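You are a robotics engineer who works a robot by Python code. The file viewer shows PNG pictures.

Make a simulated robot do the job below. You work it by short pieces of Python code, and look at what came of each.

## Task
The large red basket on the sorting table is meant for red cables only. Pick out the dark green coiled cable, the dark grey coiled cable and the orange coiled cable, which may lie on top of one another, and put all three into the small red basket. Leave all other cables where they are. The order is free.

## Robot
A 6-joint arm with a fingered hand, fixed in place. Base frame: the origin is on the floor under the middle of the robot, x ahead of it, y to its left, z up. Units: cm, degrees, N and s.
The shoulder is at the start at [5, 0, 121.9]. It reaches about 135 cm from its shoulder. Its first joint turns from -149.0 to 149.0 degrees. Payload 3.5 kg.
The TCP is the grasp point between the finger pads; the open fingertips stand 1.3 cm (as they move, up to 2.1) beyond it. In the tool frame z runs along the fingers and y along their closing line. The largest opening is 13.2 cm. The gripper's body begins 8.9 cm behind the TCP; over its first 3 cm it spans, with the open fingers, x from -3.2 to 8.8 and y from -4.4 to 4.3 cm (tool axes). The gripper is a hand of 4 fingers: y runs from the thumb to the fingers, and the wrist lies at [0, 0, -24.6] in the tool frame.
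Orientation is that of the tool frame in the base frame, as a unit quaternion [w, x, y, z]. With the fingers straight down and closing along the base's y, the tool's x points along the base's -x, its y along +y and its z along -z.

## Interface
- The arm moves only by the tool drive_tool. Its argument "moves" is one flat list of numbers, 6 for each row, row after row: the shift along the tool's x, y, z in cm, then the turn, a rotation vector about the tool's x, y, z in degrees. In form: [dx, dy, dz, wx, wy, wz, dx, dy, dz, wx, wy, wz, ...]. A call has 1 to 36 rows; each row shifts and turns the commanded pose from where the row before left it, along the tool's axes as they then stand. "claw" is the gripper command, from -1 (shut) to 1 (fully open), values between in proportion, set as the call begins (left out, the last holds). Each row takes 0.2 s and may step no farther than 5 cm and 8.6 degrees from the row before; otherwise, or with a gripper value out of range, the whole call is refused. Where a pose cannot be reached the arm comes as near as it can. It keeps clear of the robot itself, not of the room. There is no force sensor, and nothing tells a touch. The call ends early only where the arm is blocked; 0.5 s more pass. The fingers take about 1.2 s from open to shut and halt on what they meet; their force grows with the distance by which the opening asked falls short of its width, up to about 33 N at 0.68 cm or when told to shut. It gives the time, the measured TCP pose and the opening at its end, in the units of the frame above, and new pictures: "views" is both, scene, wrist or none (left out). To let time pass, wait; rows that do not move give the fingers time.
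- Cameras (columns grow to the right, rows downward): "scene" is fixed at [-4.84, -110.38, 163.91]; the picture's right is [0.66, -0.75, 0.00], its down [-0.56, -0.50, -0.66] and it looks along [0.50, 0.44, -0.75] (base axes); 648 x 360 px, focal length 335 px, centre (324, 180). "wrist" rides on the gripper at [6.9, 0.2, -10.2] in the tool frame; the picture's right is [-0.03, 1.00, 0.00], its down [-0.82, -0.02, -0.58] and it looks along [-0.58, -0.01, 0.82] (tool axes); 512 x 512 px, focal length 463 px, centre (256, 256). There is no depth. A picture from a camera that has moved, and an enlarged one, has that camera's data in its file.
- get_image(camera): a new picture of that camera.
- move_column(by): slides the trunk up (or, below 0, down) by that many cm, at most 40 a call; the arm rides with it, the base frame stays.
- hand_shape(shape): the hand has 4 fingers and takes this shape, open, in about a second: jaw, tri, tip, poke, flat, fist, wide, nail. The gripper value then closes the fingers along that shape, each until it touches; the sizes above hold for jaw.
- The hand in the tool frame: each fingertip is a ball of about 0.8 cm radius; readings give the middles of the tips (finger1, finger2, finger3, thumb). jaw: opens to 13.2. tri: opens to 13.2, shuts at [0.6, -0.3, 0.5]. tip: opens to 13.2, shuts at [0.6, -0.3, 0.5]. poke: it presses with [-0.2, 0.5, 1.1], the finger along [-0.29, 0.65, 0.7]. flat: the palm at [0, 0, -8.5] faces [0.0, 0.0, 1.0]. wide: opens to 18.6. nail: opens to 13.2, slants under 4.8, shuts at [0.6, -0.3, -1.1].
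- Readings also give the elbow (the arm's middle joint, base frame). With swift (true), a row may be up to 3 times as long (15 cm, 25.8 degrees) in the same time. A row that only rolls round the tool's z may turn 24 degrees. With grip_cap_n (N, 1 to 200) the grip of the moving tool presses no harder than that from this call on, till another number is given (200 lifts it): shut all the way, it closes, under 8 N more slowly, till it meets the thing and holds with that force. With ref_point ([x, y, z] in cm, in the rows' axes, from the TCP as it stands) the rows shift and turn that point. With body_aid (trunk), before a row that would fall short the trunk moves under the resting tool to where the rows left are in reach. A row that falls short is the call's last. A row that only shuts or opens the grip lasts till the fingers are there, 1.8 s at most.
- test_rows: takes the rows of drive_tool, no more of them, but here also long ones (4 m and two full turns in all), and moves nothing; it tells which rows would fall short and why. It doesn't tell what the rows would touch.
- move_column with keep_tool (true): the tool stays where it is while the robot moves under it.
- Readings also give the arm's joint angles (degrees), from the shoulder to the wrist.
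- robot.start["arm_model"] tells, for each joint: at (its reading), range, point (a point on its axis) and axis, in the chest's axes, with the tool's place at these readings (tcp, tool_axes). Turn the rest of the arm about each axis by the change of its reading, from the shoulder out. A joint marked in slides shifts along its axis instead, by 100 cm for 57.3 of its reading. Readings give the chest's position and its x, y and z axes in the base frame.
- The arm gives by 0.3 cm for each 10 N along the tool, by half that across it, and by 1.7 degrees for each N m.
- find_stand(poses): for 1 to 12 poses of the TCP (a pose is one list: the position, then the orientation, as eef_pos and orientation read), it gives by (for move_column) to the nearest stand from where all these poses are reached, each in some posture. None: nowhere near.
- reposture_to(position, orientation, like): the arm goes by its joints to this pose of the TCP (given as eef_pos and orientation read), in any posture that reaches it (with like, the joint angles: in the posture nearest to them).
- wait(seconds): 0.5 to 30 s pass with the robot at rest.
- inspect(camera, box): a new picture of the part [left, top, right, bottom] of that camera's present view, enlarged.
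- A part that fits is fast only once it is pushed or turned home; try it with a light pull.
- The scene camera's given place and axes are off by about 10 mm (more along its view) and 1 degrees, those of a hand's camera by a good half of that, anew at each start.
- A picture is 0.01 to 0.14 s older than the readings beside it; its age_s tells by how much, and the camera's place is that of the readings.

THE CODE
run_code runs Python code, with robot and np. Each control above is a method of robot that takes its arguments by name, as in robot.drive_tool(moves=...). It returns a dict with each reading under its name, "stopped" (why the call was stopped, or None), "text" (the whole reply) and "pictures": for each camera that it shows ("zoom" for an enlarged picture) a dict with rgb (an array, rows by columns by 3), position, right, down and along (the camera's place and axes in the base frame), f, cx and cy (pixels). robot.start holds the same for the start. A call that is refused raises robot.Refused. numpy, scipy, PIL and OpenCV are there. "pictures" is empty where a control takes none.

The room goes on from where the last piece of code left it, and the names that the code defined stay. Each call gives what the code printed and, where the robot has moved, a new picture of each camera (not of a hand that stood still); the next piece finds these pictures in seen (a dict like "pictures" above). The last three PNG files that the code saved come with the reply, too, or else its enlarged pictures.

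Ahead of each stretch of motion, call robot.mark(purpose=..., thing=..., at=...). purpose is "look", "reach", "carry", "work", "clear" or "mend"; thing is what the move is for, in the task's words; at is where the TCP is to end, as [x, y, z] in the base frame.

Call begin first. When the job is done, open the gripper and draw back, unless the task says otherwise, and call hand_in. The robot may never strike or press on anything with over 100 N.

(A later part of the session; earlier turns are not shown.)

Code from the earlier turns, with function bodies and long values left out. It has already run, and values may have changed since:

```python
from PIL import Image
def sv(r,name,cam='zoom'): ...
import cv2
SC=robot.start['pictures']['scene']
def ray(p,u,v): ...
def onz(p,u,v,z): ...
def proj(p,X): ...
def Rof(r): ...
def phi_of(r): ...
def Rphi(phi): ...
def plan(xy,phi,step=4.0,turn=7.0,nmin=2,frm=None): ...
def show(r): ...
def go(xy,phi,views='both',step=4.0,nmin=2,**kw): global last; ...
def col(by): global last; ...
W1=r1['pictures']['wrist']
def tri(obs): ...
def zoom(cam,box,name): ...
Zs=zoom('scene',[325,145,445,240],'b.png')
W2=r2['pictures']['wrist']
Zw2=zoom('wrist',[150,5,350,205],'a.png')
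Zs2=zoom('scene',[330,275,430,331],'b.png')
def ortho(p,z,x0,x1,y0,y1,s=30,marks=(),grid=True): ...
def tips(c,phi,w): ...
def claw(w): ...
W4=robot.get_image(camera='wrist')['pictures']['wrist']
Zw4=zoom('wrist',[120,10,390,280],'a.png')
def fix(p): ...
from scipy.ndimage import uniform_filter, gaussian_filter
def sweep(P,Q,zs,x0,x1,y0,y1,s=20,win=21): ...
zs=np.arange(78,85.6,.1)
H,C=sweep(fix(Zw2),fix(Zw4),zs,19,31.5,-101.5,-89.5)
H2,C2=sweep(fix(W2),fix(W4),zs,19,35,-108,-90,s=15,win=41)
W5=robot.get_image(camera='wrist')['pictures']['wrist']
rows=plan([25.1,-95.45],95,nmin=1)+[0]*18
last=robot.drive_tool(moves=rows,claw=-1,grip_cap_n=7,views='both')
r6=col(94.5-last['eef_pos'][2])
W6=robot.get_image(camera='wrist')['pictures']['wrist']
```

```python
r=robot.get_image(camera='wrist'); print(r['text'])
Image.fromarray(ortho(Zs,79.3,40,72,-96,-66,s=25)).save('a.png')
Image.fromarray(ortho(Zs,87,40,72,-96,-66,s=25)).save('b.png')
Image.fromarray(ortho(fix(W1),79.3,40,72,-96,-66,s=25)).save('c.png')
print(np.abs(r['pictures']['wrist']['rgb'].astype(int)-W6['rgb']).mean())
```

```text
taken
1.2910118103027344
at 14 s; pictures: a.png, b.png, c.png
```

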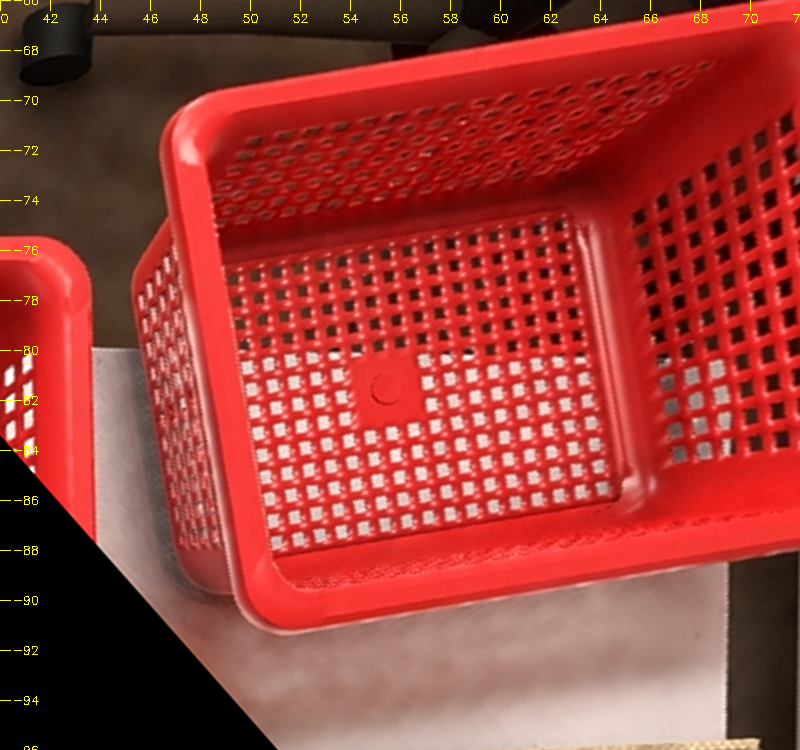

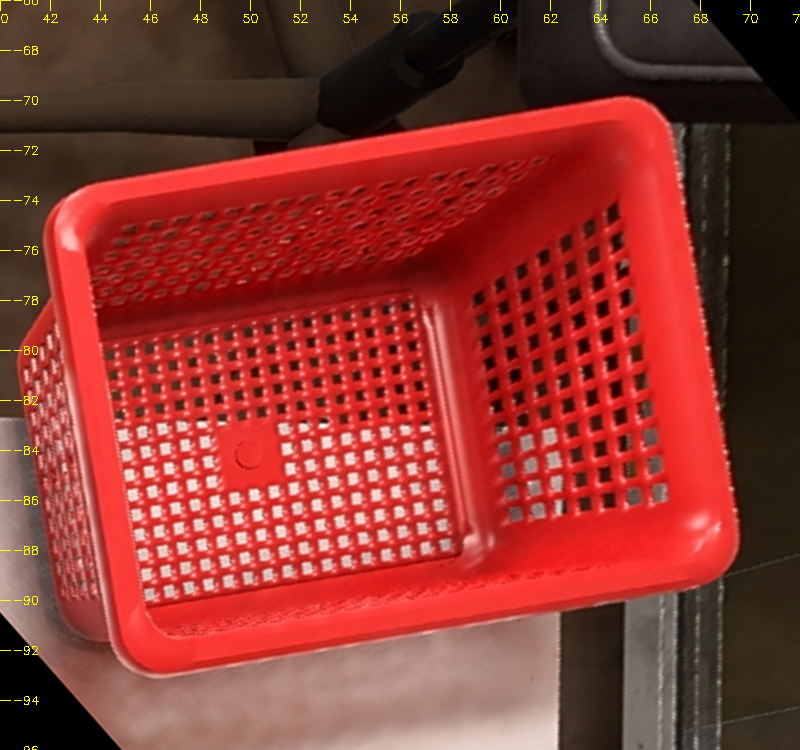

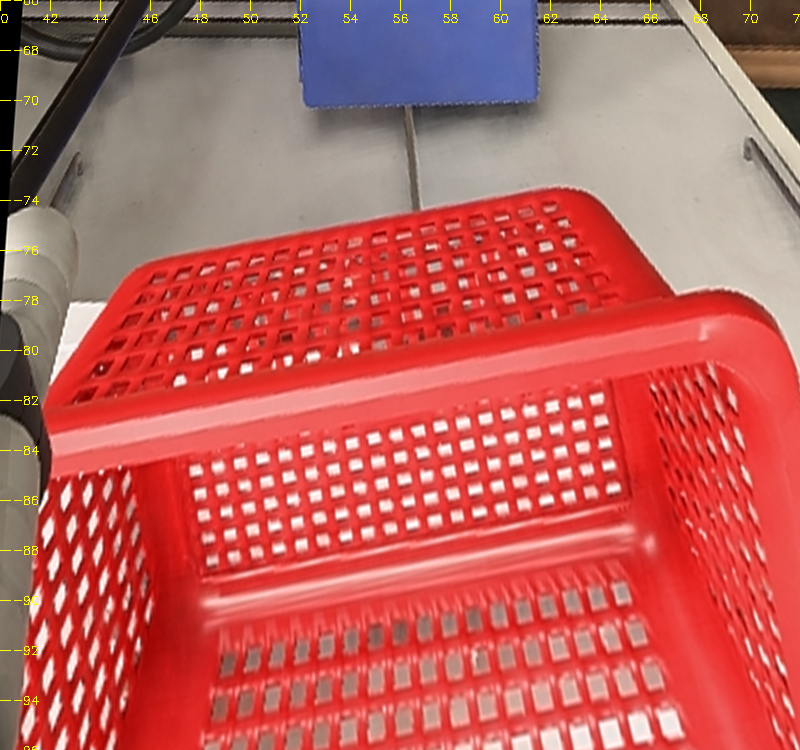

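```python
robot.mark(purpose='carry',thing='dark green coiled cable',at=[55.4,-82.8,81.0])
r7=go([55.4,-82.8],99.5,step=3.5); print(r7['fingertips'])
W7=r7['pictures']['wrist']
Image.fromarray(ortho(fix(W7),79.3,42,70,-96,-76,s=30,marks=tips([55.4,-82.8],99.5,10))).save('a.png')
```

```text
{'t': 17.3, 'eef_pos': [55.48, -82.84, 94.69], 'width': 5.77, 'joint angles': [58.8, 0.0, 13.0, 15.1, 0.3, -89.9, -68.0], 'stopped': None} phi 99.2
[[1.76, 3.69, 0.5], [-1.84, 2.65, 0.47], [-1.78, -3.02, 0.39], [1.85, -4.12, 0.52]]
at 17 s; pictures: scene, wrist, a.png
```

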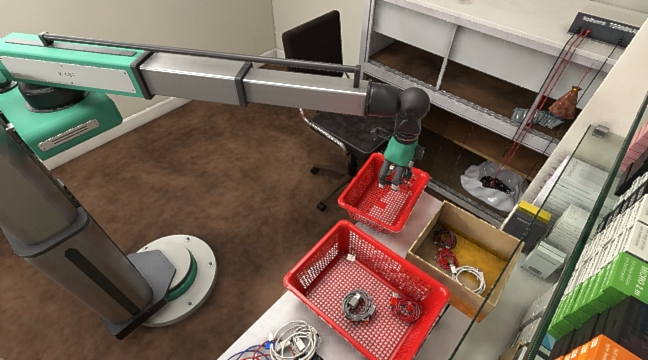

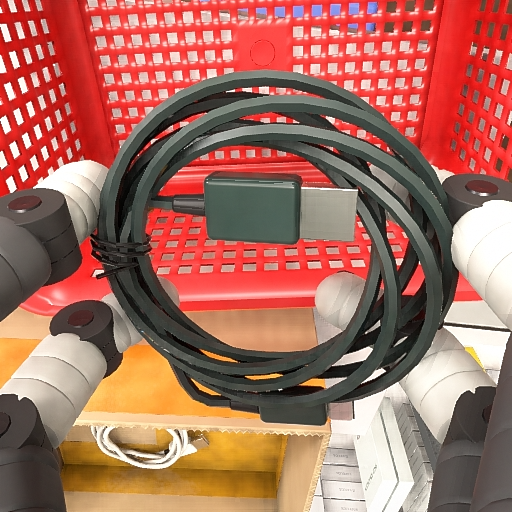

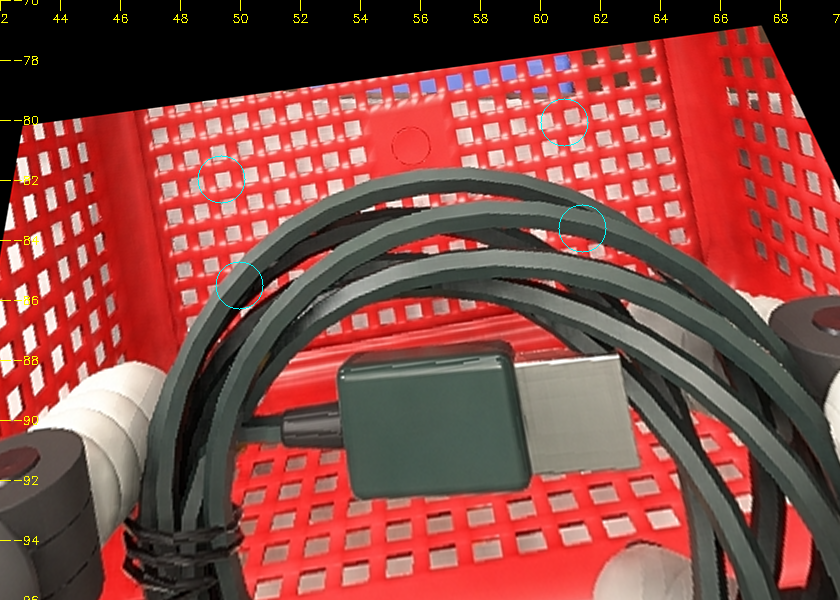

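```python
print('dot',tri([(Zs,312,226),(fix(W7),261,52)]),tri([(Zs,312,226),(W7,261,52)]))
print('big dot',tri([(Zs2,207,183),(fix(Zw2),327,245)]))
Zg=zoom('scene',[335,282,390,330],'a.png')
Image.fromarray(ortho(Zg,81.3,17,33,-103,-89,s=50)).save('b.png')
Image.fromarray(ortho(fix(W6),81.3,17,33,-103,-89,s=50)).save('c.png')
```

```text
dot (array([ 55.78, -81.12,  78.69]), [0.24, 0.24]) (array([ 55.58, -81.32,  79.07]), [0.14, 0.14])
big dot (array([ 26.61, -95.81,  78.56]), [0.21, 0.21])
at 17 s; pictures: a.png, b.png, c.png
```

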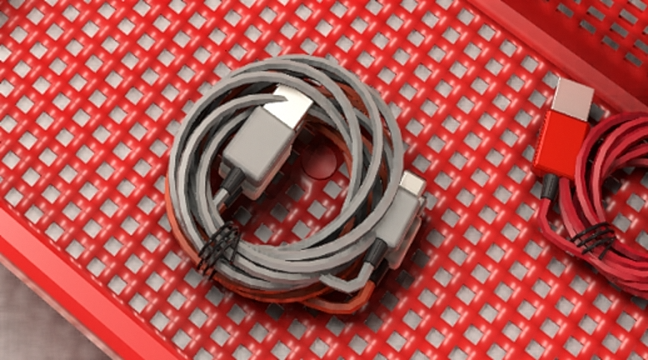

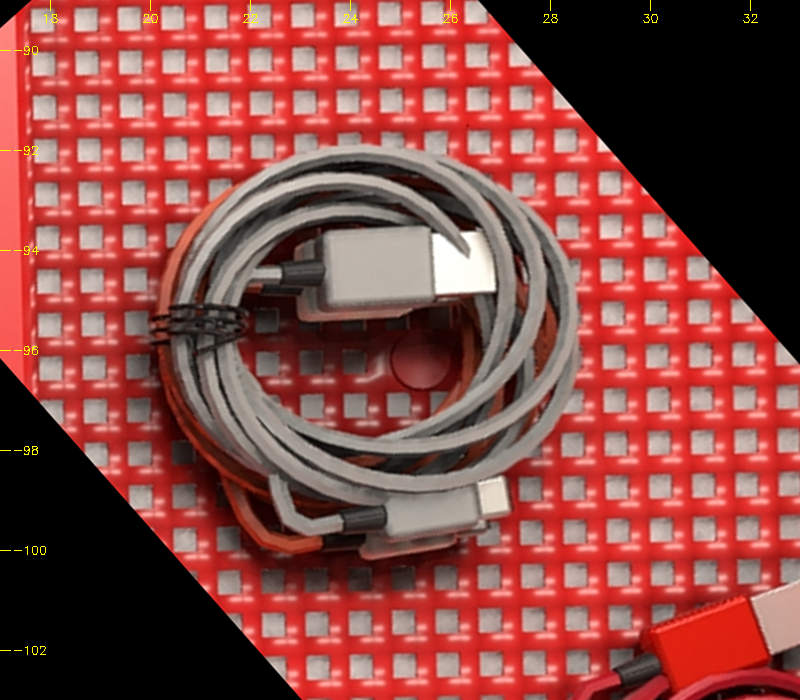

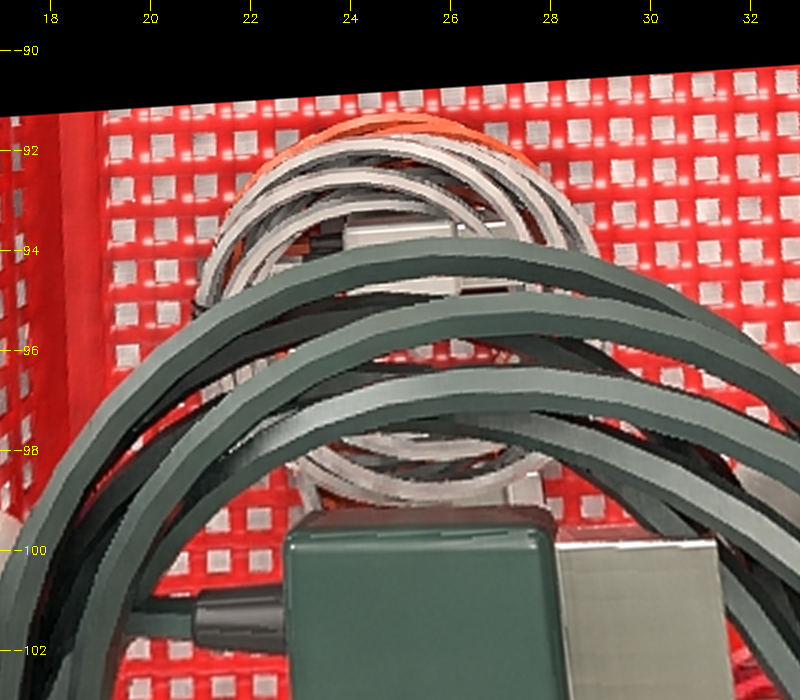

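```python
robot.mark(purpose='carry',thing='dark green coiled cable',at=[55.4,-82.8,81.0])
r8=col(81.05-last['eef_pos'][2]); print(r8['fingertips'])
W8=robot.get_image(camera='wrist')['pictures']['wrist']
Z=zoom('scene',[330,145,440,240],'c.png')
```

```text
{'t': 19.4, 'eef_pos': [55.33, -82.93, 81.66], 'width': 5.69, 'joint angles': [58.8, 0.0, 13.1, 15.1, 0.2, -90.1, -68.0], 'stopped': 'the arm was blocked; the commanded pose is now the measured one'} phi 99.2
[[1.83, 3.73, 0.38], [-1.81, 2.63, 0.37], [-1.81, -2.85, 0.45], [1.85, -4.12, 0.52]]
at 19 s; pictures: scene, wrist, c.png
```

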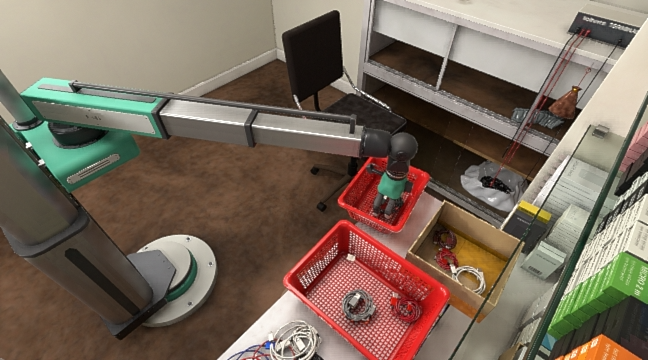

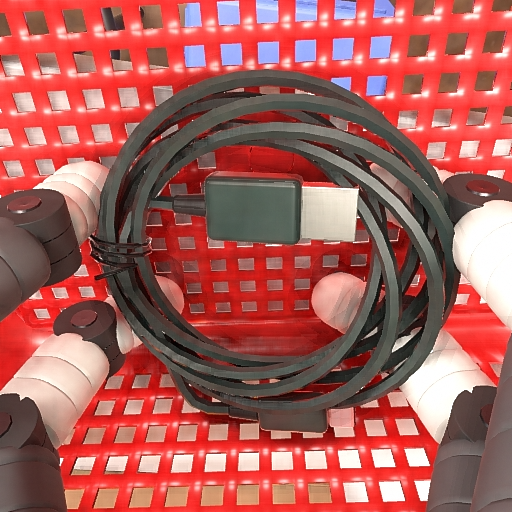

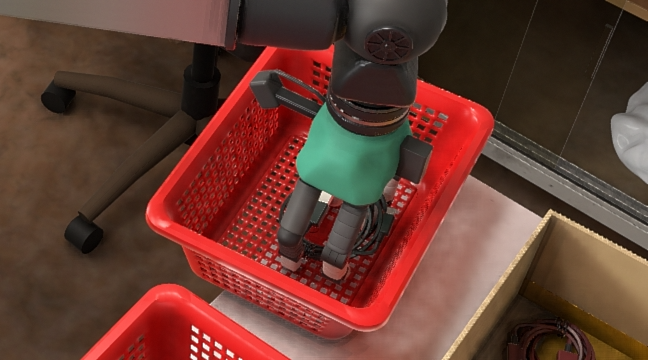

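```python
print(r8['text'])
print({k:v for k,v in W8.items() if k!='rgb'})
def pitch(p,z,c,ang,half=6):
    # grid pitch along the basket's long axis on plane z
    s=np.arange(-half,half,.02); out=[]
    g=p['rgb'][:,:,1].astype('f4'); acc=0
    fr=np.arange(.7,1.3,.002)
    for t in np.arange(-.6,.6,.1):
        e=np.array([np.cos(np.radians(ang)),np.sin(np.radians(ang))]); n=np.array([-e[1],e[0]])
        P=np.array(c)+s[:,None]*e+t*n; D=np.c_[P,np.full(len(s),z)]-p['position']; a=D@p['along']
        U=p['cx']+p['f']*(D@p['right'])/a; V=p['cy']+p['f']*(D@p['down'])/a
        v=cv2.remap(g,(U-.5).astype('f4')[None],(V-.5).astype('f4')[None],cv2.INTER_LINEAR)[0]; v=(v-v.mean())*np.hanning(len(v))
        acc=acc+np.abs(np.exp(2j*np.pi*s[None]/fr[:,None])@v)**2
    return fr[acc.argmax()]
for z in (78.5,79,79.5,80,80.5):
    print(z,'W7',pitch(fix(W7),z,(55.6,-79.3),9.5).round(3),'W8',pitch(fix(W8),z,(55.3,-78.0),9.5,5).round(3),'W1',pitch(fix(W1),z,(56,-85.3),9.5).round(3),'scene',pitch(Zs,z,(57,-85),9.5).round(3))
for z in (78.5,79,79.5,80,80.5):
    print(z,'big W2',pitch(fix(W2),z,(25,-104),1.5,5).round(3),'W4',pitch(fix(W4),z,(25,-104),1.5,5).round(3),'W5',pitch(fix(W5),z,(25,-104),1.5,5).round(3))
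```

```text
t: 19.4
eef_pos: [55.33, -82.93, 81.66]
orientation: [-0.001, 0.648, 0.762, 0.002]
width: 5.69
shape: jaw
fingertips: [[1.83, 3.73, 0.38], [-1.81, 2.63, 0.37], [-1.81, -2.85, 0.45], [1.85, -4.12, 0.52]]
joint angles: [58.8, 0.0, 13.1, 15.1, 0.2, -90.1, -68.0]
elbow: [49.85, -74.56, 106.35]
trunk travel left (down, up): [-72.7, 24.3]
chest position: [-0.07, 0.04, 106.14]
chest axes: [[1.0, 0.0, 0.0004], [0.0, 1.0, -0.0007], [-0.0004, 0.0007, 1.0]]
stopped: the arm was blocked; the commanded pose is now the measured one
{'position': array([ 54.38, -76.1 ,  91.67]), 'right': array([0.9909, 0.1346, 0.0037]), 'down': array([ 0.1079, -0.8103,  0.576 ]), 'along': array([ 0.0806, -0.5703, -0.8175]), 'f': 462.8, 'cx': 256.0, 'cy': 256.0, 'age_s': 0.029}
78.5 W7 0.94 W8 0.994 W1 0.932 scene 0.888
79 W7 0.92 W8 0.956 W1 0.916 scene 0.882
79.5 W7 0.902 W8 0.916 W1 0.898 scene 0.878
80 W7 0.884 W8 0.88 W1 0.882 scene 0.872
80.5 W7 0.868 W8 0.842 W1 0.868 scene 0.868
78.5 big W2 0.93 W4 0.956 W5 1.3
79 big W2 0.916 W4 0.936 W5 1.3
79.5 big W2 0.898 W4 0.91 W5 1.256
80 big W2 0.88 W4 0.884 W5 0.884
80.5 big W2 0.864 W4 0.86 W5 0.85
at 19 s; pictures: none, as the robot has not moved
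```

```python
robot.mark(purpose='clear',thing='dark green coiled cable',at=[55.3,-82.9,93.5])
last=robot.drive_tool(moves=[0]*18,claw=claw(10.2),views='both'); show(last)
W9=last['pictures']['wrist']; Image.fromarray(W9['rgb']).save('a.png')
Z=zoom('scene',[330,145,440,240],'c.png')
```

```text
{'t': 21.6, 'eef_pos': [55.24, -82.83, 81.74], 'width': 10.5, 'joint angles': [58.8, 0.0, 13.0, 15.1, 0.3, -89.9, -68.0], 'stopped': None} phi 99.1
at 22 s; pictures: scene, wrist, a.png, c.png
```

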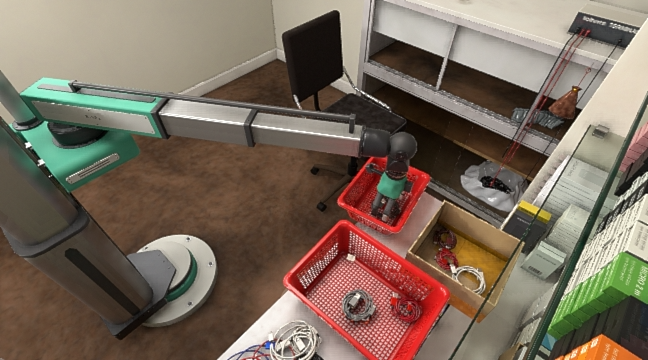

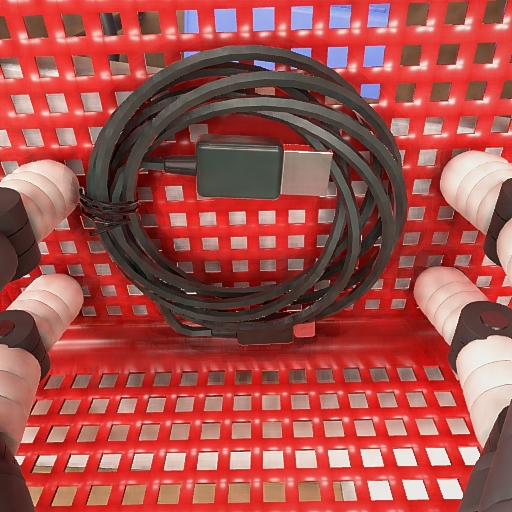

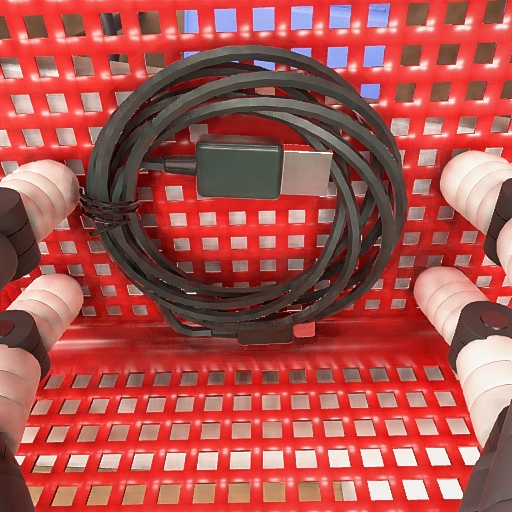

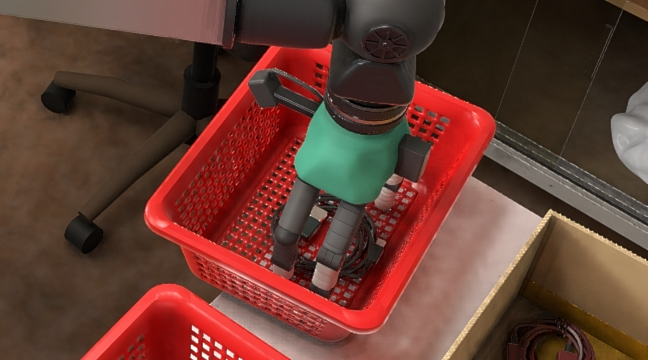

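```python
r=col(94.0-last['eef_pos'][2])
W10=robot.get_image(camera='wrist')['pictures']['wrist']; Image.fromarray(W10['rgb']).save('a.png')
print([onz(fix(W6),u,v,81.8).round(1) for u,v in[(170,90),(334,85),(250,22),(255,171)]])
robot.mark(purpose='reach',thing='dark grey coiled cable',at=[25.0,-95.1,82.3])
r11=go([25.0,-95.1],95,claw=claw(9.8))
W11=r11['pictures']['wrist']
Z11=zoom('wrist',[150,0,360,210],'b.png')
Image.fromarray(ortho(fix(Z11),81.8,17,33,-103,-89,s=50,marks=tips([25,-95.1],95,9.8))).save('c.png')
```

```text
{'t': 23.3, 'eef_pos': [55.36, -82.91, 93.87], 'width': 10.19, 'joint angles': [58.8, 0.0, 13.0, 15.1, 0.4, -89.9, -68.0], 'stopped': None} phi 99.2
[array([ 21. , -94.9,  81.8]), array([ 28.9, -94.1,  81.8]), array([ 24.7, -91.6,  81.8]), array([ 25.4, -98.8,  81.8])]
{'t': 25.8, 'eef_pos': [27.07, -94.33, 93.83], 'width': 9.65, 'joint angles': [76.9, 0.0, 13.1, 14.9, 0.1, -90.0, -82.2], 'stopped': None} phi 95.3
at 26 s; pictures: scene, wrist, a.png, b.png, c.png
```

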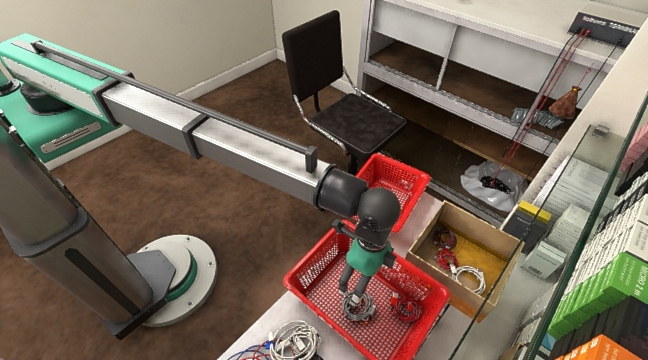

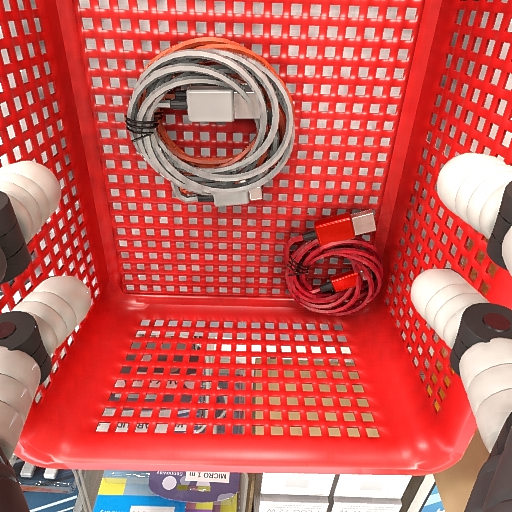

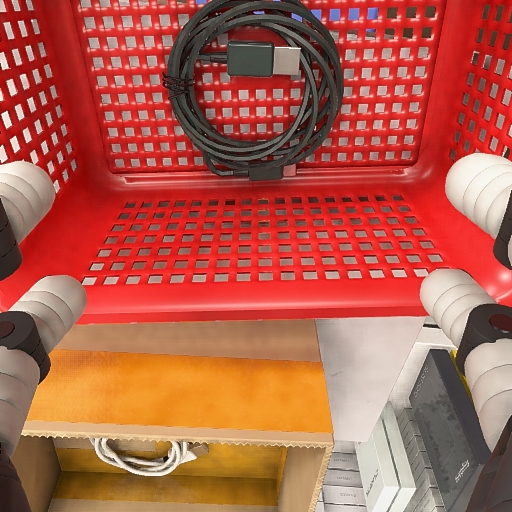

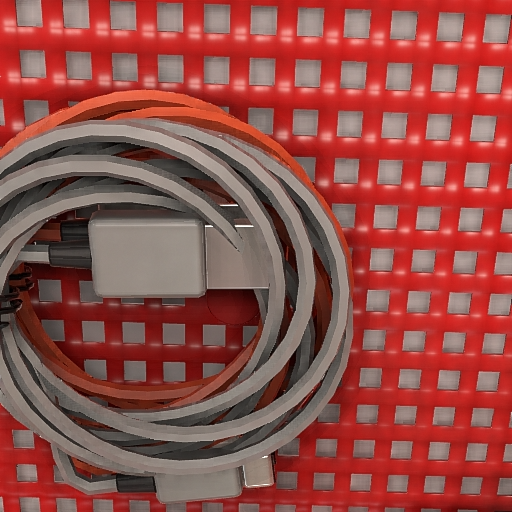

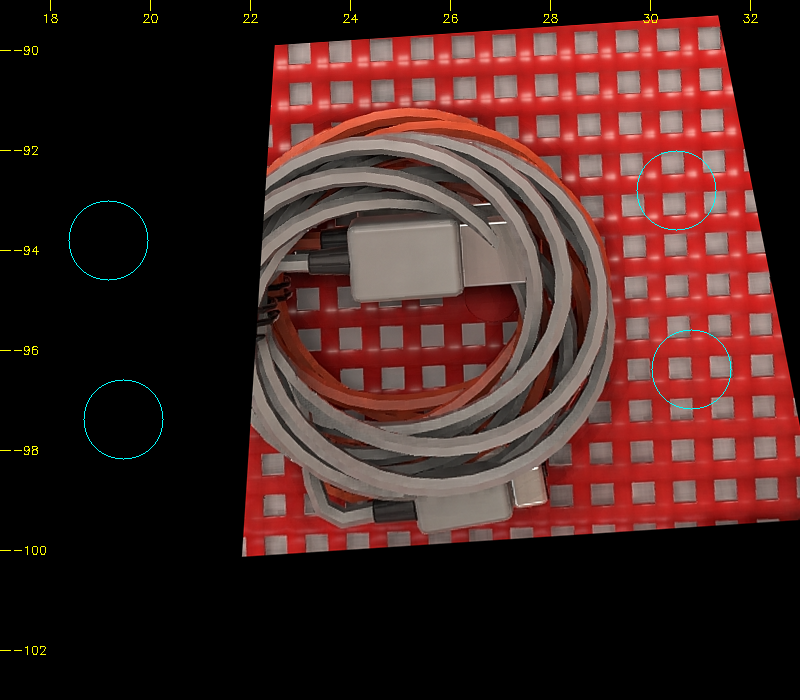

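```python
print(r11['text'])
Z11=zoom('wrist',[110,20,310,220],'b.png')
Image.fromarray(ortho(fix(Z11),81.8,17,33,-103,-89,s=50,marks=tips([25.2,-95.2],95,9.8))).save('c.png')
rows=plan([25.2,-95.2],95); print(rows, robot.test_rows(moves=rows)['text'])
H,C=sweep(fix(W11),fix(W6),zs,19,31.5,-101.5,-89.5)
print('      ',np.arange(19.5,31.5,1))
for j,y in enumerate(np.arange(-90,-101.5,-1)):
    print(y,' '.join(('%5.1f'%H[10+20*j,10+20*i] if C[10+20*j,10+20*i]>.75 else '    .') for i in range(12)))
```

```text
t: 25.8
eef_pos: [27.07, -94.33, 93.83]
orientation: [0.0, 0.674, 0.739, 0.001]
width: 9.65
shape: jaw
fingertips: [[1.8, 5.73, 0.46], [-1.76, 5.6, 0.53], [-1.87, -5.7, 0.56], [1.86, -5.69, 0.55]]
joint angles: [76.9, 0.0, 13.1, 14.9, 0.1, -90.0, -82.2]
elbow: [24.73, -84.85, 118.27]
out of reach, approached as far as the arm can: row 10 (row 10: the arm can't take that pose from this posture; short by 0.9 cm and 0.0 degrees)
joints allow a turn about the tool's z of: [250.0, -90.0]
trunk travel left (down, up): [-84.9, 12.1]
chest position: [0.05, 0.02, 118.44]
chest axes: [[1.0, -0.0001, -0.0001], [0.0001, 1.0, 0.0], [0.0001, 0.0, 1.0]]
[-0.34732089171878966, -0.9709882585158627, 0.0, 0.0, 0.0, 0.1338586759283089, -0.34958843701754266, -0.9701741723544461, 0.0, 0.0, 0.0, 0.1338586759283089] every row is in reach
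fingertips at the last pose, as now bent (base frame): [[30.7, -92.9, 93.5], [30.9, -96.5, 93.4], [19.6, -97.5, 93.4], [19.3, -93.8, 93.3]]
       [19.5 20.5 21.5 22.5 23.5 24.5 25.5 26.5 27.5 28.5 29.5 30.5]
-90.0     .     .     .     .     .     .     .     .     .     .     .     .
-91.0     .     .     .     .     .     .     .     .     .     .     .     .
-92.0  79.5  79.4     .     .  84.1  83.2  82.6  82.2     .     .     .     .
-93.0     .     .  79.9     .     .  82.8  82.5  82.1  81.7  81.5     .     .
-94.0  79.8     .  80.2     .     .     .     .     .     .     .     .     .
-95.0     .     .  79.9     .     .     .     .     .     .     .     .     .
-96.0     .     .  79.1     .     .     .     .     .     .     .     .     .
-97.0     .     .     .     .     .     .  84.2  84.7     .     .     .     .
-98.0     .     .     .     .     .  83.0     .     .     .     .     .     .
-99.0  83.8     .     .     .     .     .     .     .     .     .     .     .
-100.0     .     .     .     .     .     .     .     .     .     .     .     .
-101.0     .     .     .     .     .     .     .     .     .     .     .     .
at 26 s; pictures: scene, wrist, b.png, c.png
```

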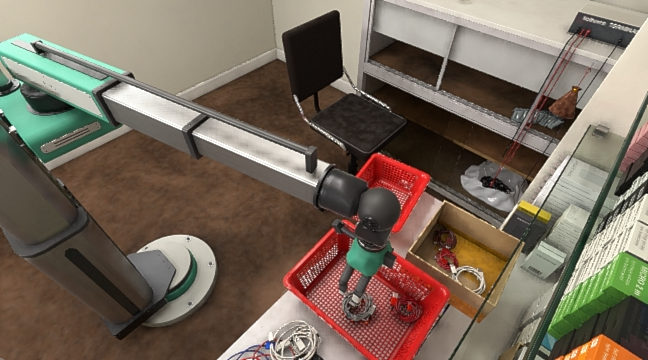

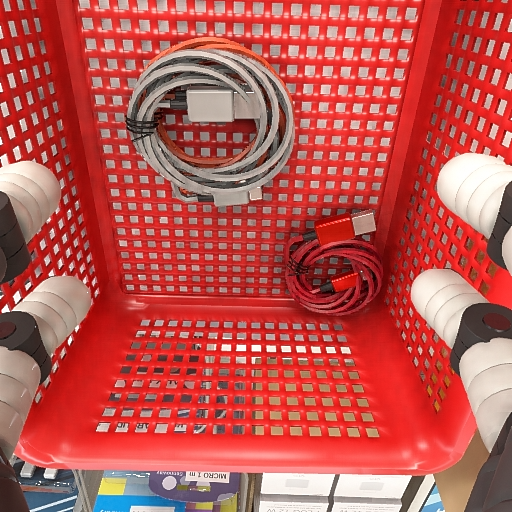

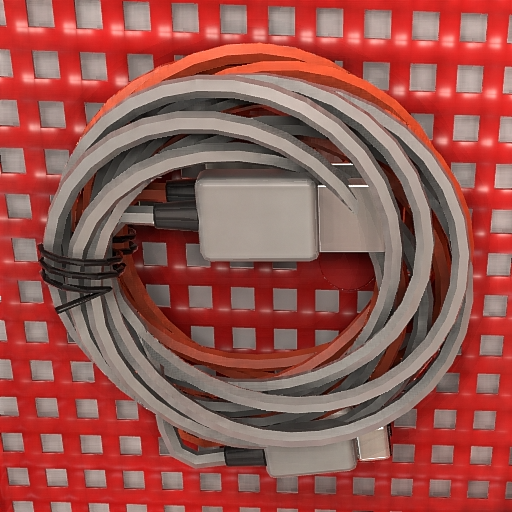

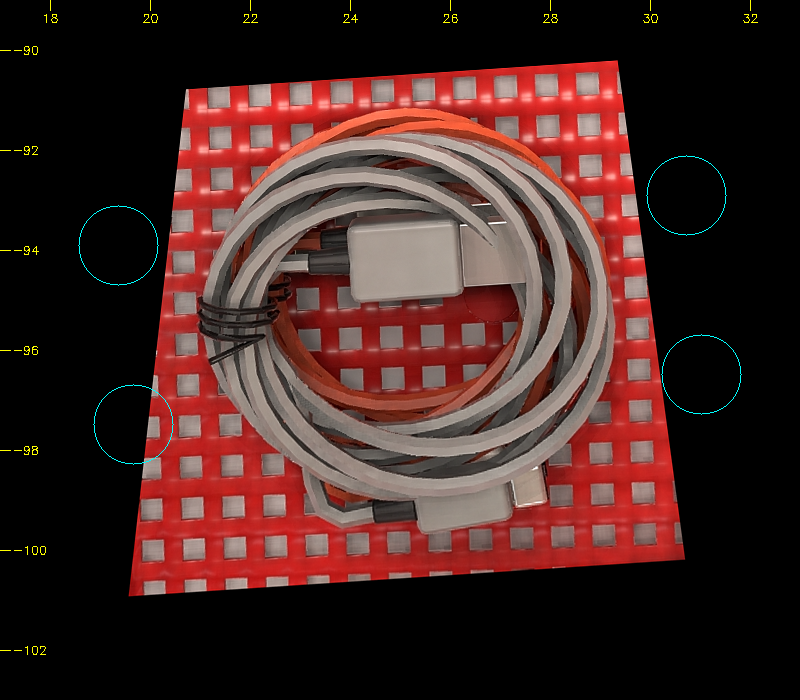

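```python
boxes=[[412,135,512,235],[395,250,495,350],[10,255,110,355],[0,140,100,240]]
ZT=[robot.inspect(camera='wrist',box=b)['pictures']['zoom'] for b in boxes]
nom=[(1.8,5.7,.5),(-1.8,5.7,.5),(-1.8,-5.7,.5),(1.8,-5.7,.5)]
R=Rof(r11); P=np.array(r11['eef_pos'])
def sil(p,X,rad=.8):
    d=X-p['position']; L=np.linalg.norm(d); d=d/L; e1=np.cross(d,[0,1,0]); e1/=np.linalg.norm(e1); e2=np.cross(d,e1); al=np.arcsin(rad/L)
    return np.array([proj(p,p['position']+d*np.cos(al)+np.sin(al)*(e1*np.cos(t)+e2*np.sin(t))) for t in np.linspace(0,2*np.pi,90)])
def panel(fx):
    ims=[]
    for z,t in zip(ZT,nom):
        im=z['rgb'].copy()
        cv2.polylines(im,[sil(fx(z),P+R@np.array(t)).astype('i4')],True,(0,255,255),1); ims.append(im)
    return np.vstack([np.hstack([ims[3],ims[0]]),np.hstack([ims[2],ims[1]])])
Image.fromarray(panel(fix)).save('a.png')
```

```text
at 26 s; pictures: a.png
```

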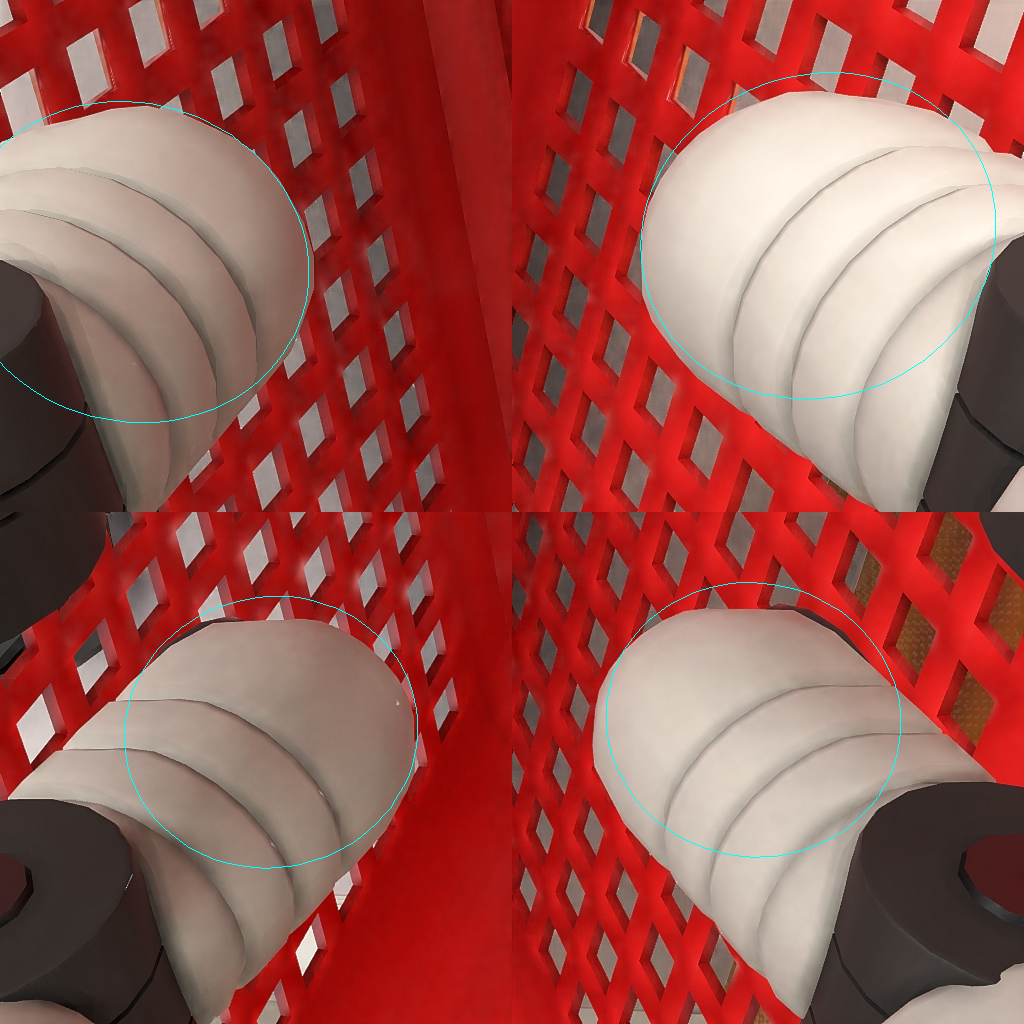

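```python
def tz(r=None): return 105.8-(r or last)['trunk travel left (down, up)'][1]
robot.mark(purpose='reach',thing='dark grey coiled cable and orange coiled cable',at=[25.2,-95.2,81.5])
r12=go([25.2,-95.2],95,nmin=2,views='wrist'); print(r12['text'])
r13=col(81.6-tz()); print(r13['text'])
W13=robot.get_image(camera='wrist')['pictures']['wrist']
Z=zoom('scene',[325,265,405,335],'c.png')
```

```text
{'t': 26.6, 'eef_pos': [25.19, -95.3, 93.78], 'width': 9.65, 'joint angles': [78.1, 0.0, 13.2, 15.1, 0.1, -90.0, -83.0], 'stopped': None} phi 94.9
t: 26.6
eef_pos: [25.19, -95.3, 93.78]
orientation: [0.001, 0.676, 0.737, 0.001]
width: 9.65
shape: jaw
fingertips: [[1.8, 5.73, 0.46], [-1.76, 5.6, 0.53], [-1.87, -5.7, 0.56], [1.86, -5.69, 0.55]]
joint angles: [78.1, 0.0, 13.2, 15.1, 0.1, -90.0, -83.0]
elbow: [23.08, -85.29, 118.24]
joints allow a turn about the tool's z of: [250.0, -90.0]
trunk travel left (down, up): [-84.9, 12.1]
chest position: [0.04, 0.02, 118.44]
chest axes: [[1.0, 0.0, 0.0], [0.0, 1.0, 0.0], [0.0, 0.0, 1.0]]
{'t': 28.5, 'eef_pos': [25.21, -95.22, 81.77], 'width': 9.65, 'joint angles': [78.1, 0.0, 13.2, 15.1, 0.2, -90.0, -82.9], 'stopped': None} phi 94.8
t: 28.5
eef_pos: [25.21, -95.22, 81.77]
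orientation: [0.002, 0.677, 0.736, 0.001]
width: 9.65
shape: jaw
fingertips: [[1.8, 5.73, 0.46], [-1.77, 5.72, 0.58], [-1.87, -5.7, 0.56], [1.86, -5.69, 0.55]]
joint angles: [78.1, 0.0, 13.2, 15.1, 0.2, -90.0, -82.9]
elbow: [23.18, -85.35, 106.38]
trunk travel left (down, up): [-72.8, 24.2]
chest position: [0.0, 0.04, 106.26]
chest axes: [[1.0, 0.0, 0.0], [0.0, 1.0, 0.0], [0.0, 0.0, 1.0]]
at 28 s; pictures: scene, wrist, c.png
```

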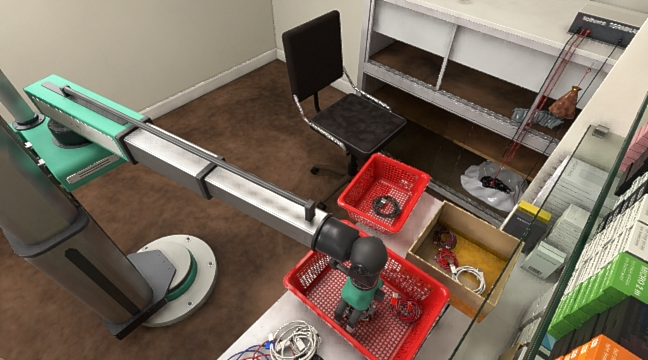

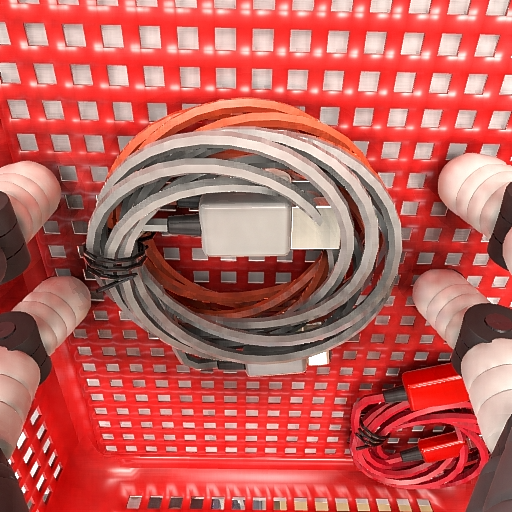

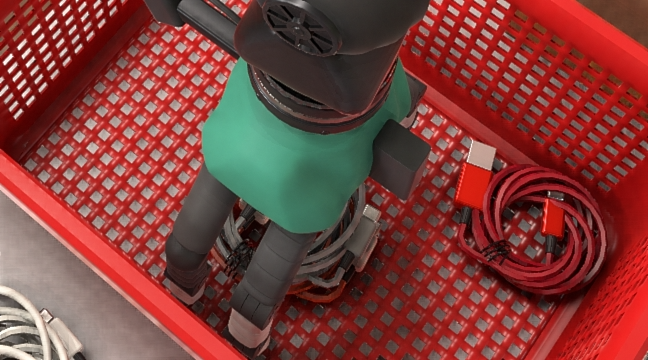

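```python
r14=col(-0.25); print(r14['text'])
last=robot.drive_tool(moves=[0]*24,claw=-1,grip_cap_n=7,views='both'); show(last); print(last['fingertips'])
W15=last['pictures']['wrist']
Z=zoom('scene',[325,265,405,335],'c.png')
```

```text
{'t': 29.0, 'eef_pos': [25.2, -95.2, 81.72], 'width': 9.64, 'joint angles': [78.1, 0.0, 13.2, 15.1, 0.2, -89.8, -82.9], 'stopped': None} phi 94.8
t: 29.0
eef_pos: [25.2, -95.2, 81.72]
orientation: [0.003, 0.677, 0.736, 0.001]
width: 9.64
shape: jaw
fingertips: [[1.8, 5.73, 0.46], [-1.81, 5.75, 0.41], [-1.87, -5.7, 0.56], [1.86, -5.69, 0.55]]
joint angles: [78.1, 0.0, 13.2, 15.1, 0.2, -89.8, -82.9]
elbow: [23.04, -85.23, 106.3]
trunk travel left (down, up): [-72.6, 24.4]
chest position: [-0.04, 0.01, 106.22]
chest axes: [[1.0, 0.0, 0.0003], [0.0, 1.0, -0.0011], [-0.0003, 0.0011, 1.0]]
{'t': 30.1, 'eef_pos': [25.3, -95.2, 81.56], 'width': 8.98, 'joint angles': [78.0, 0.0, 13.2, 15.1, 0.2, -89.8, -82.8], 'stopped': None} phi 94.8
[[1.81, 5.1, 0.51], [-1.8, 5.2, 0.39], [-1.78, -5.54, 0.5], [1.95, -5.47, 0.51]]
at 30 s; pictures: scene, wrist, c.png
```

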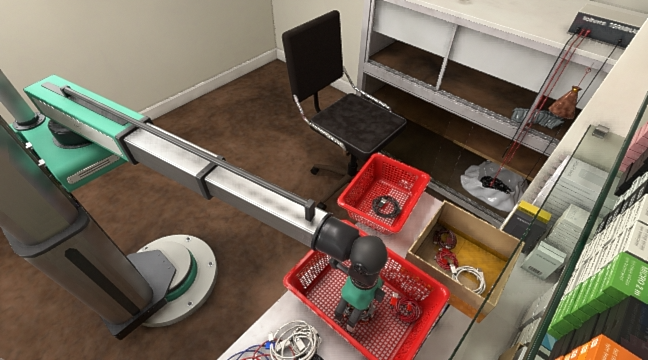

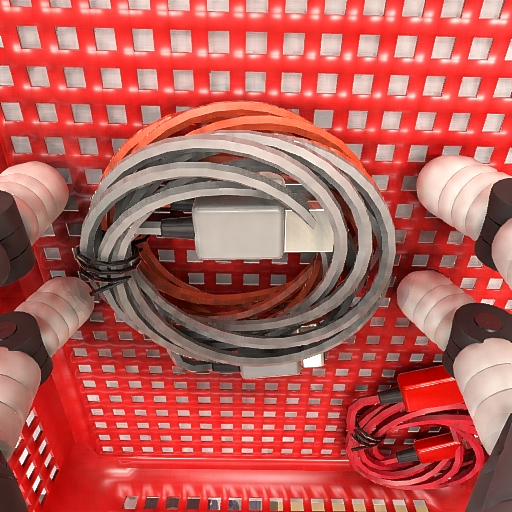

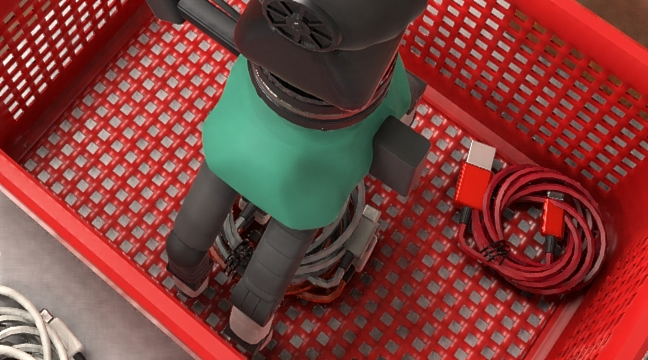

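```python
print(last['text'])
robot.mark(purpose='mend',thing='dark grey coiled cable and orange coiled cable',at=[25.2,-95.2,81.65])
r16=col(0.27); print(r16['text'])
last=robot.wait(seconds=0.6); print(last['text'])
W16=robot.get_image(camera='wrist')['pictures']['wrist']
Z=zoom('scene',[325,265,405,335],'c.png')
```

```text
t: 30.1
eef_pos: [25.3, -95.2, 81.56]
orientation: [0.002, 0.677, 0.736, 0.0]
width: 8.98
shape: jaw
fingertips: [[1.81, 5.1, 0.51], [-1.8, 5.2, 0.39], [-1.78, -5.54, 0.5], [1.95, -5.47, 0.51]]
joint angles: [78.0, 0.0, 13.2, 15.1, 0.2, -89.8, -82.8]
elbow: [23.55, -85.5, 106.27]
joints allow a turn about the tool's z of: [250.0, -90.0]
trunk travel left (down, up): [-72.6, 24.4]
chest position: [-0.02, 0.02, 106.21]
chest axes: [[1.0, 0.0, 0.0002], [0.0, 1.0, -0.0013], [-0.0002, 0.0013, 1.0]]
{'t': 30.9, 'eef_pos': [25.22, -95.13, 81.67], 'width': 8.44, 'joint angles': [78.0, 0.0, 13.2, 15.0, 0.1, -90.0, -82.9], 'stopped': None} phi 94.8
t: 30.9
eef_pos: [25.22, -95.13, 81.67]
orientation: [0.0, 0.677, 0.736, 0.001]
width: 8.44
shape: jaw
fingertips: [[1.83, 4.93, 0.56], [-1.77, 4.05, 0.53], [-1.78, -5.5, 0.52], [1.95, -5.47, 0.51]]
joint angles: [78.0, 0.0, 13.2, 15.0, 0.1, -90.0, -82.9]
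elbow: [23.14, -85.19, 106.51]
trunk travel left (down, up): [-72.9, 24.1]
chest position: [-0.03, -0.05, 106.36]
chest axes: [[1.0, 0.0, 0.0], [0.0, 1.0, 0.0], [0.0, 0.0, 1.0]]
t: 31.6
eef_pos: [25.23, -95.14, 81.69]
orientation: [0.0, 0.677, 0.736, 0.001]
width: 8.01
shape: jaw
fingertips: [[1.83, 4.93, 0.56], [-1.81, 3.21, 0.57], [-1.78, -5.5, 0.52], [1.95, -5.47, 0.51]]
joint angles: [78.0, 0.0, 13.2, 15.1, 0.1, -90.0, -82.8]
elbow: [23.14, -85.19, 106.51]
trunk travel left (down, up): [-72.9, 24.1]
chest position: [-0.03, -0.05, 106.37]
chest axes: [[1.0, 0.0, 0.0], [0.0, 1.0, 0.0], [0.0, 0.0, 1.0]]
at 32 s; pictures: scene, wrist, c.png
```

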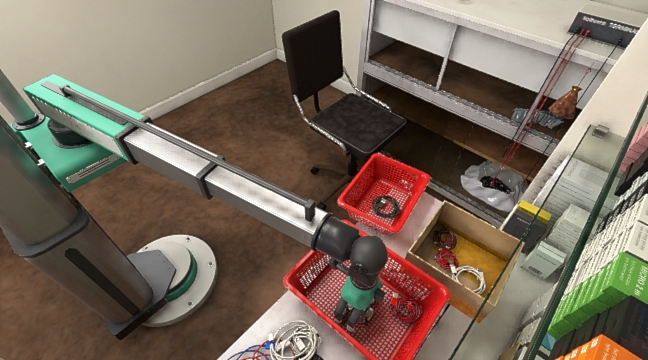

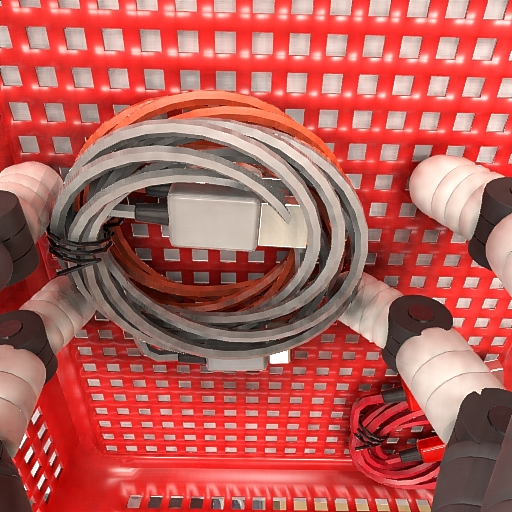

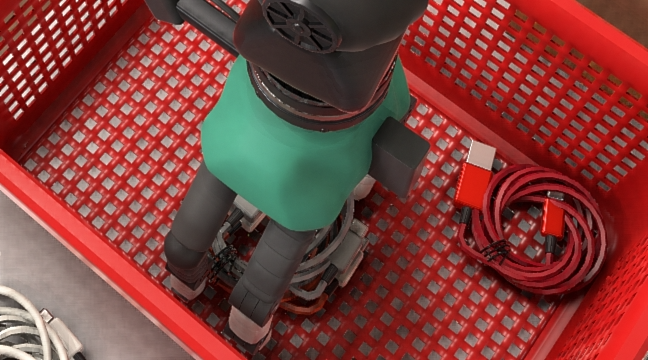

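```python
r17=col(0.2); print(r17['fingertips'])
last=robot.wait(seconds=0.6); print(last['text'])
W17=robot.get_image(camera='wrist')['pictures']['wrist']
Z=zoom('scene',[325,265,405,335],'c.png')
```

```text
{'t': 32.6, 'eef_pos': [25.22, -95.13, 81.83], 'width': 6.88, 'joint angles': [78.0, 0.0, 13.2, 15.0, 0.1, -90.0, -82.8], 'stopped': None} phi 94.8
[[1.79, 3.45, 0.51], [-1.79, 3.09, 0.56], [-1.85, -4.59, 0.58], [1.93, -4.94, 0.45]]
t: 33.2
eef_pos: [25.22, -95.13, 81.83]
orientation: [0.0, 0.677, 0.736, 0.001]
width: 6.89
shape: jaw
fingertips: [[1.82, 3.66, 0.53], [-1.79, 3.09, 0.56], [-1.79, -4.61, 0.64], [1.93, -4.94, 0.45]]
joint angles: [78.0, 0.0, 13.2, 15.1, 0.1, -90.0, -82.9]
elbow: [23.11, -85.54, 106.6]
trunk travel left (down, up): [-73.1, 23.9]
chest position: [0.03, -0.01, 106.62]
chest axes: [[1.0, 0.0, 0.0], [0.0, 1.0, 0.0], [0.0, 0.0, 1.0]]
at 33 s; pictures: scene, wrist, c.png
```

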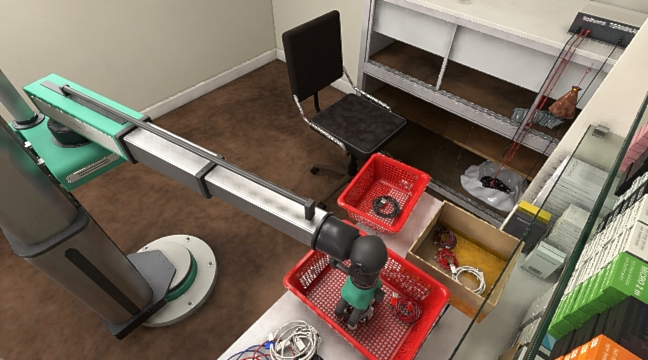

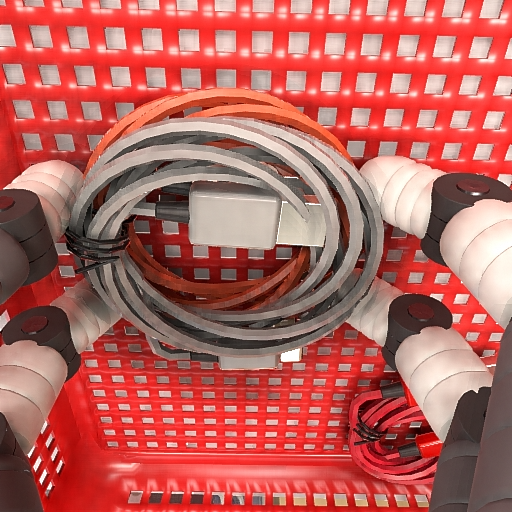

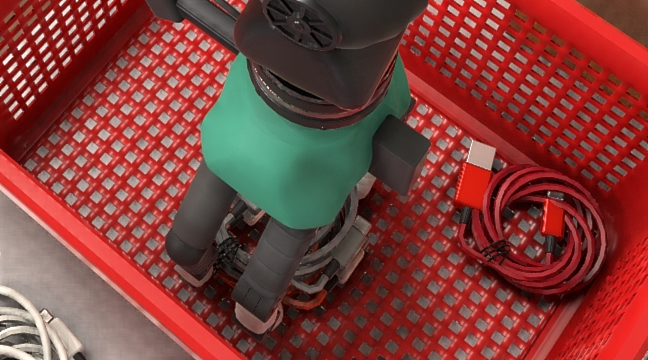

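```python
robot.mark(purpose='carry',thing='dark grey coiled cable and orange coiled cable',at=[25.2,-95.2,94.5])
r18=col(2.0); print(r18['fingertips'])
W18=robot.get_image(camera='wrist')['pictures']['wrist']
Z=zoom('scene',[325,265,405,335],'c.png')
```

```text
{'t': 33.9, 'eef_pos': [25.28, -95.11, 83.92], 'width': 6.82, 'joint angles': [78.0, 0.0, 13.2, 15.0, 0.1, -90.0, -82.9], 'stopped': None} phi 94.8
[[1.82, 3.66, 0.53], [-1.79, 3.09, 0.56], [-1.8, -4.48, 0.5], [1.93, -4.94, 0.45]]
at 34 s; pictures: scene, wrist, c.png
```

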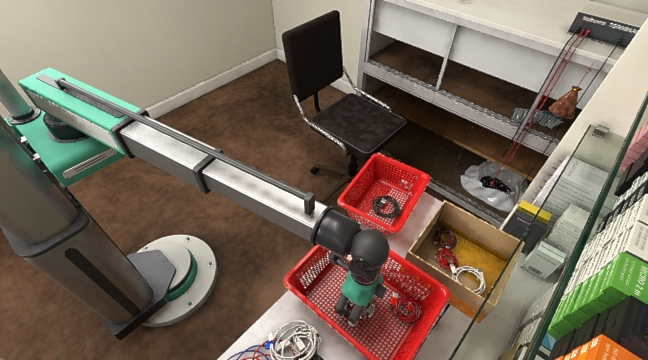

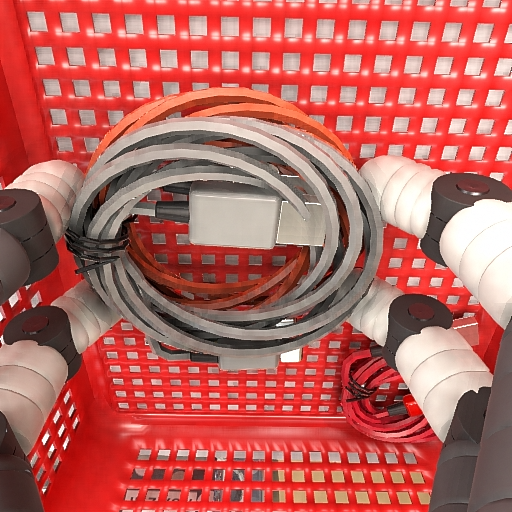

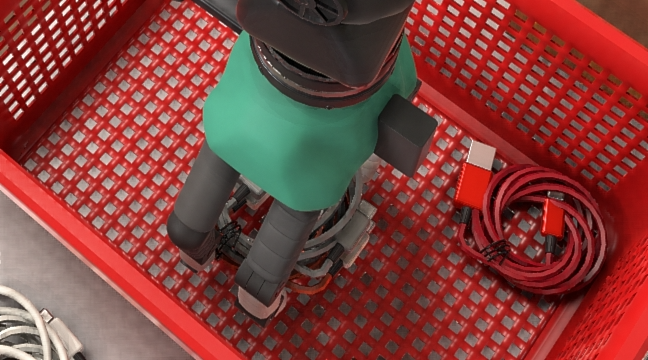

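```python
r19=col(94.5-tz()); print(r19['fingertips'])
W19=robot.get_image(camera='wrist')['pictures']['wrist']
Image.fromarray(np.hstack([cv2.resize(w['rgb'][70:390,50:400],None,fx=1.6,fy=1.6) for w in (W18,W19)])).save('a.png')
Zq=zoom('scene',[330,145,440,240],'c.png')
print('green in small basket',[onz(fix(W9),u,v,80.6).round(1) for u,v in[(87,185),(407,185),(250,45),(250,327)]])
print('held', [ (Rof(last).T@(onz(fix(W19),u,v,tz()-1.0)-np.array(last['eef_pos']))).round(1) for u,v in[(80,205),(372,205),(225,87),(225,325)]])
```

```text
{'t': 35.5, 'eef_pos': [25.26, -95.17, 94.63], 'width': 6.83, 'joint angles': [78.0, 0.0, 13.2, 15.1, 0.1, -90.0, -82.9], 'stopped': None} phi 94.8
[[1.77, 3.47, 0.53], [-1.79, 3.09, 0.56], [-1.8, -4.48, 0.5], [1.93, -4.94, 0.45]]
green in small basket [array([ 50.7, -81.8,  80.6]), array([ 59.2, -80.7,  80.6]), array([ 54.6, -77.8,  80.6]), array([ 55.7, -86.4,  80.6])]
held [array([ 1.2, -4.9,  1.1]), array([1. , 3.2, 1.1]), array([ 4.2, -0.7,  1.1]), array([-3.4, -1.2,  1.1])]
at 36 s; pictures: scene, wrist, a.png, c.png
```

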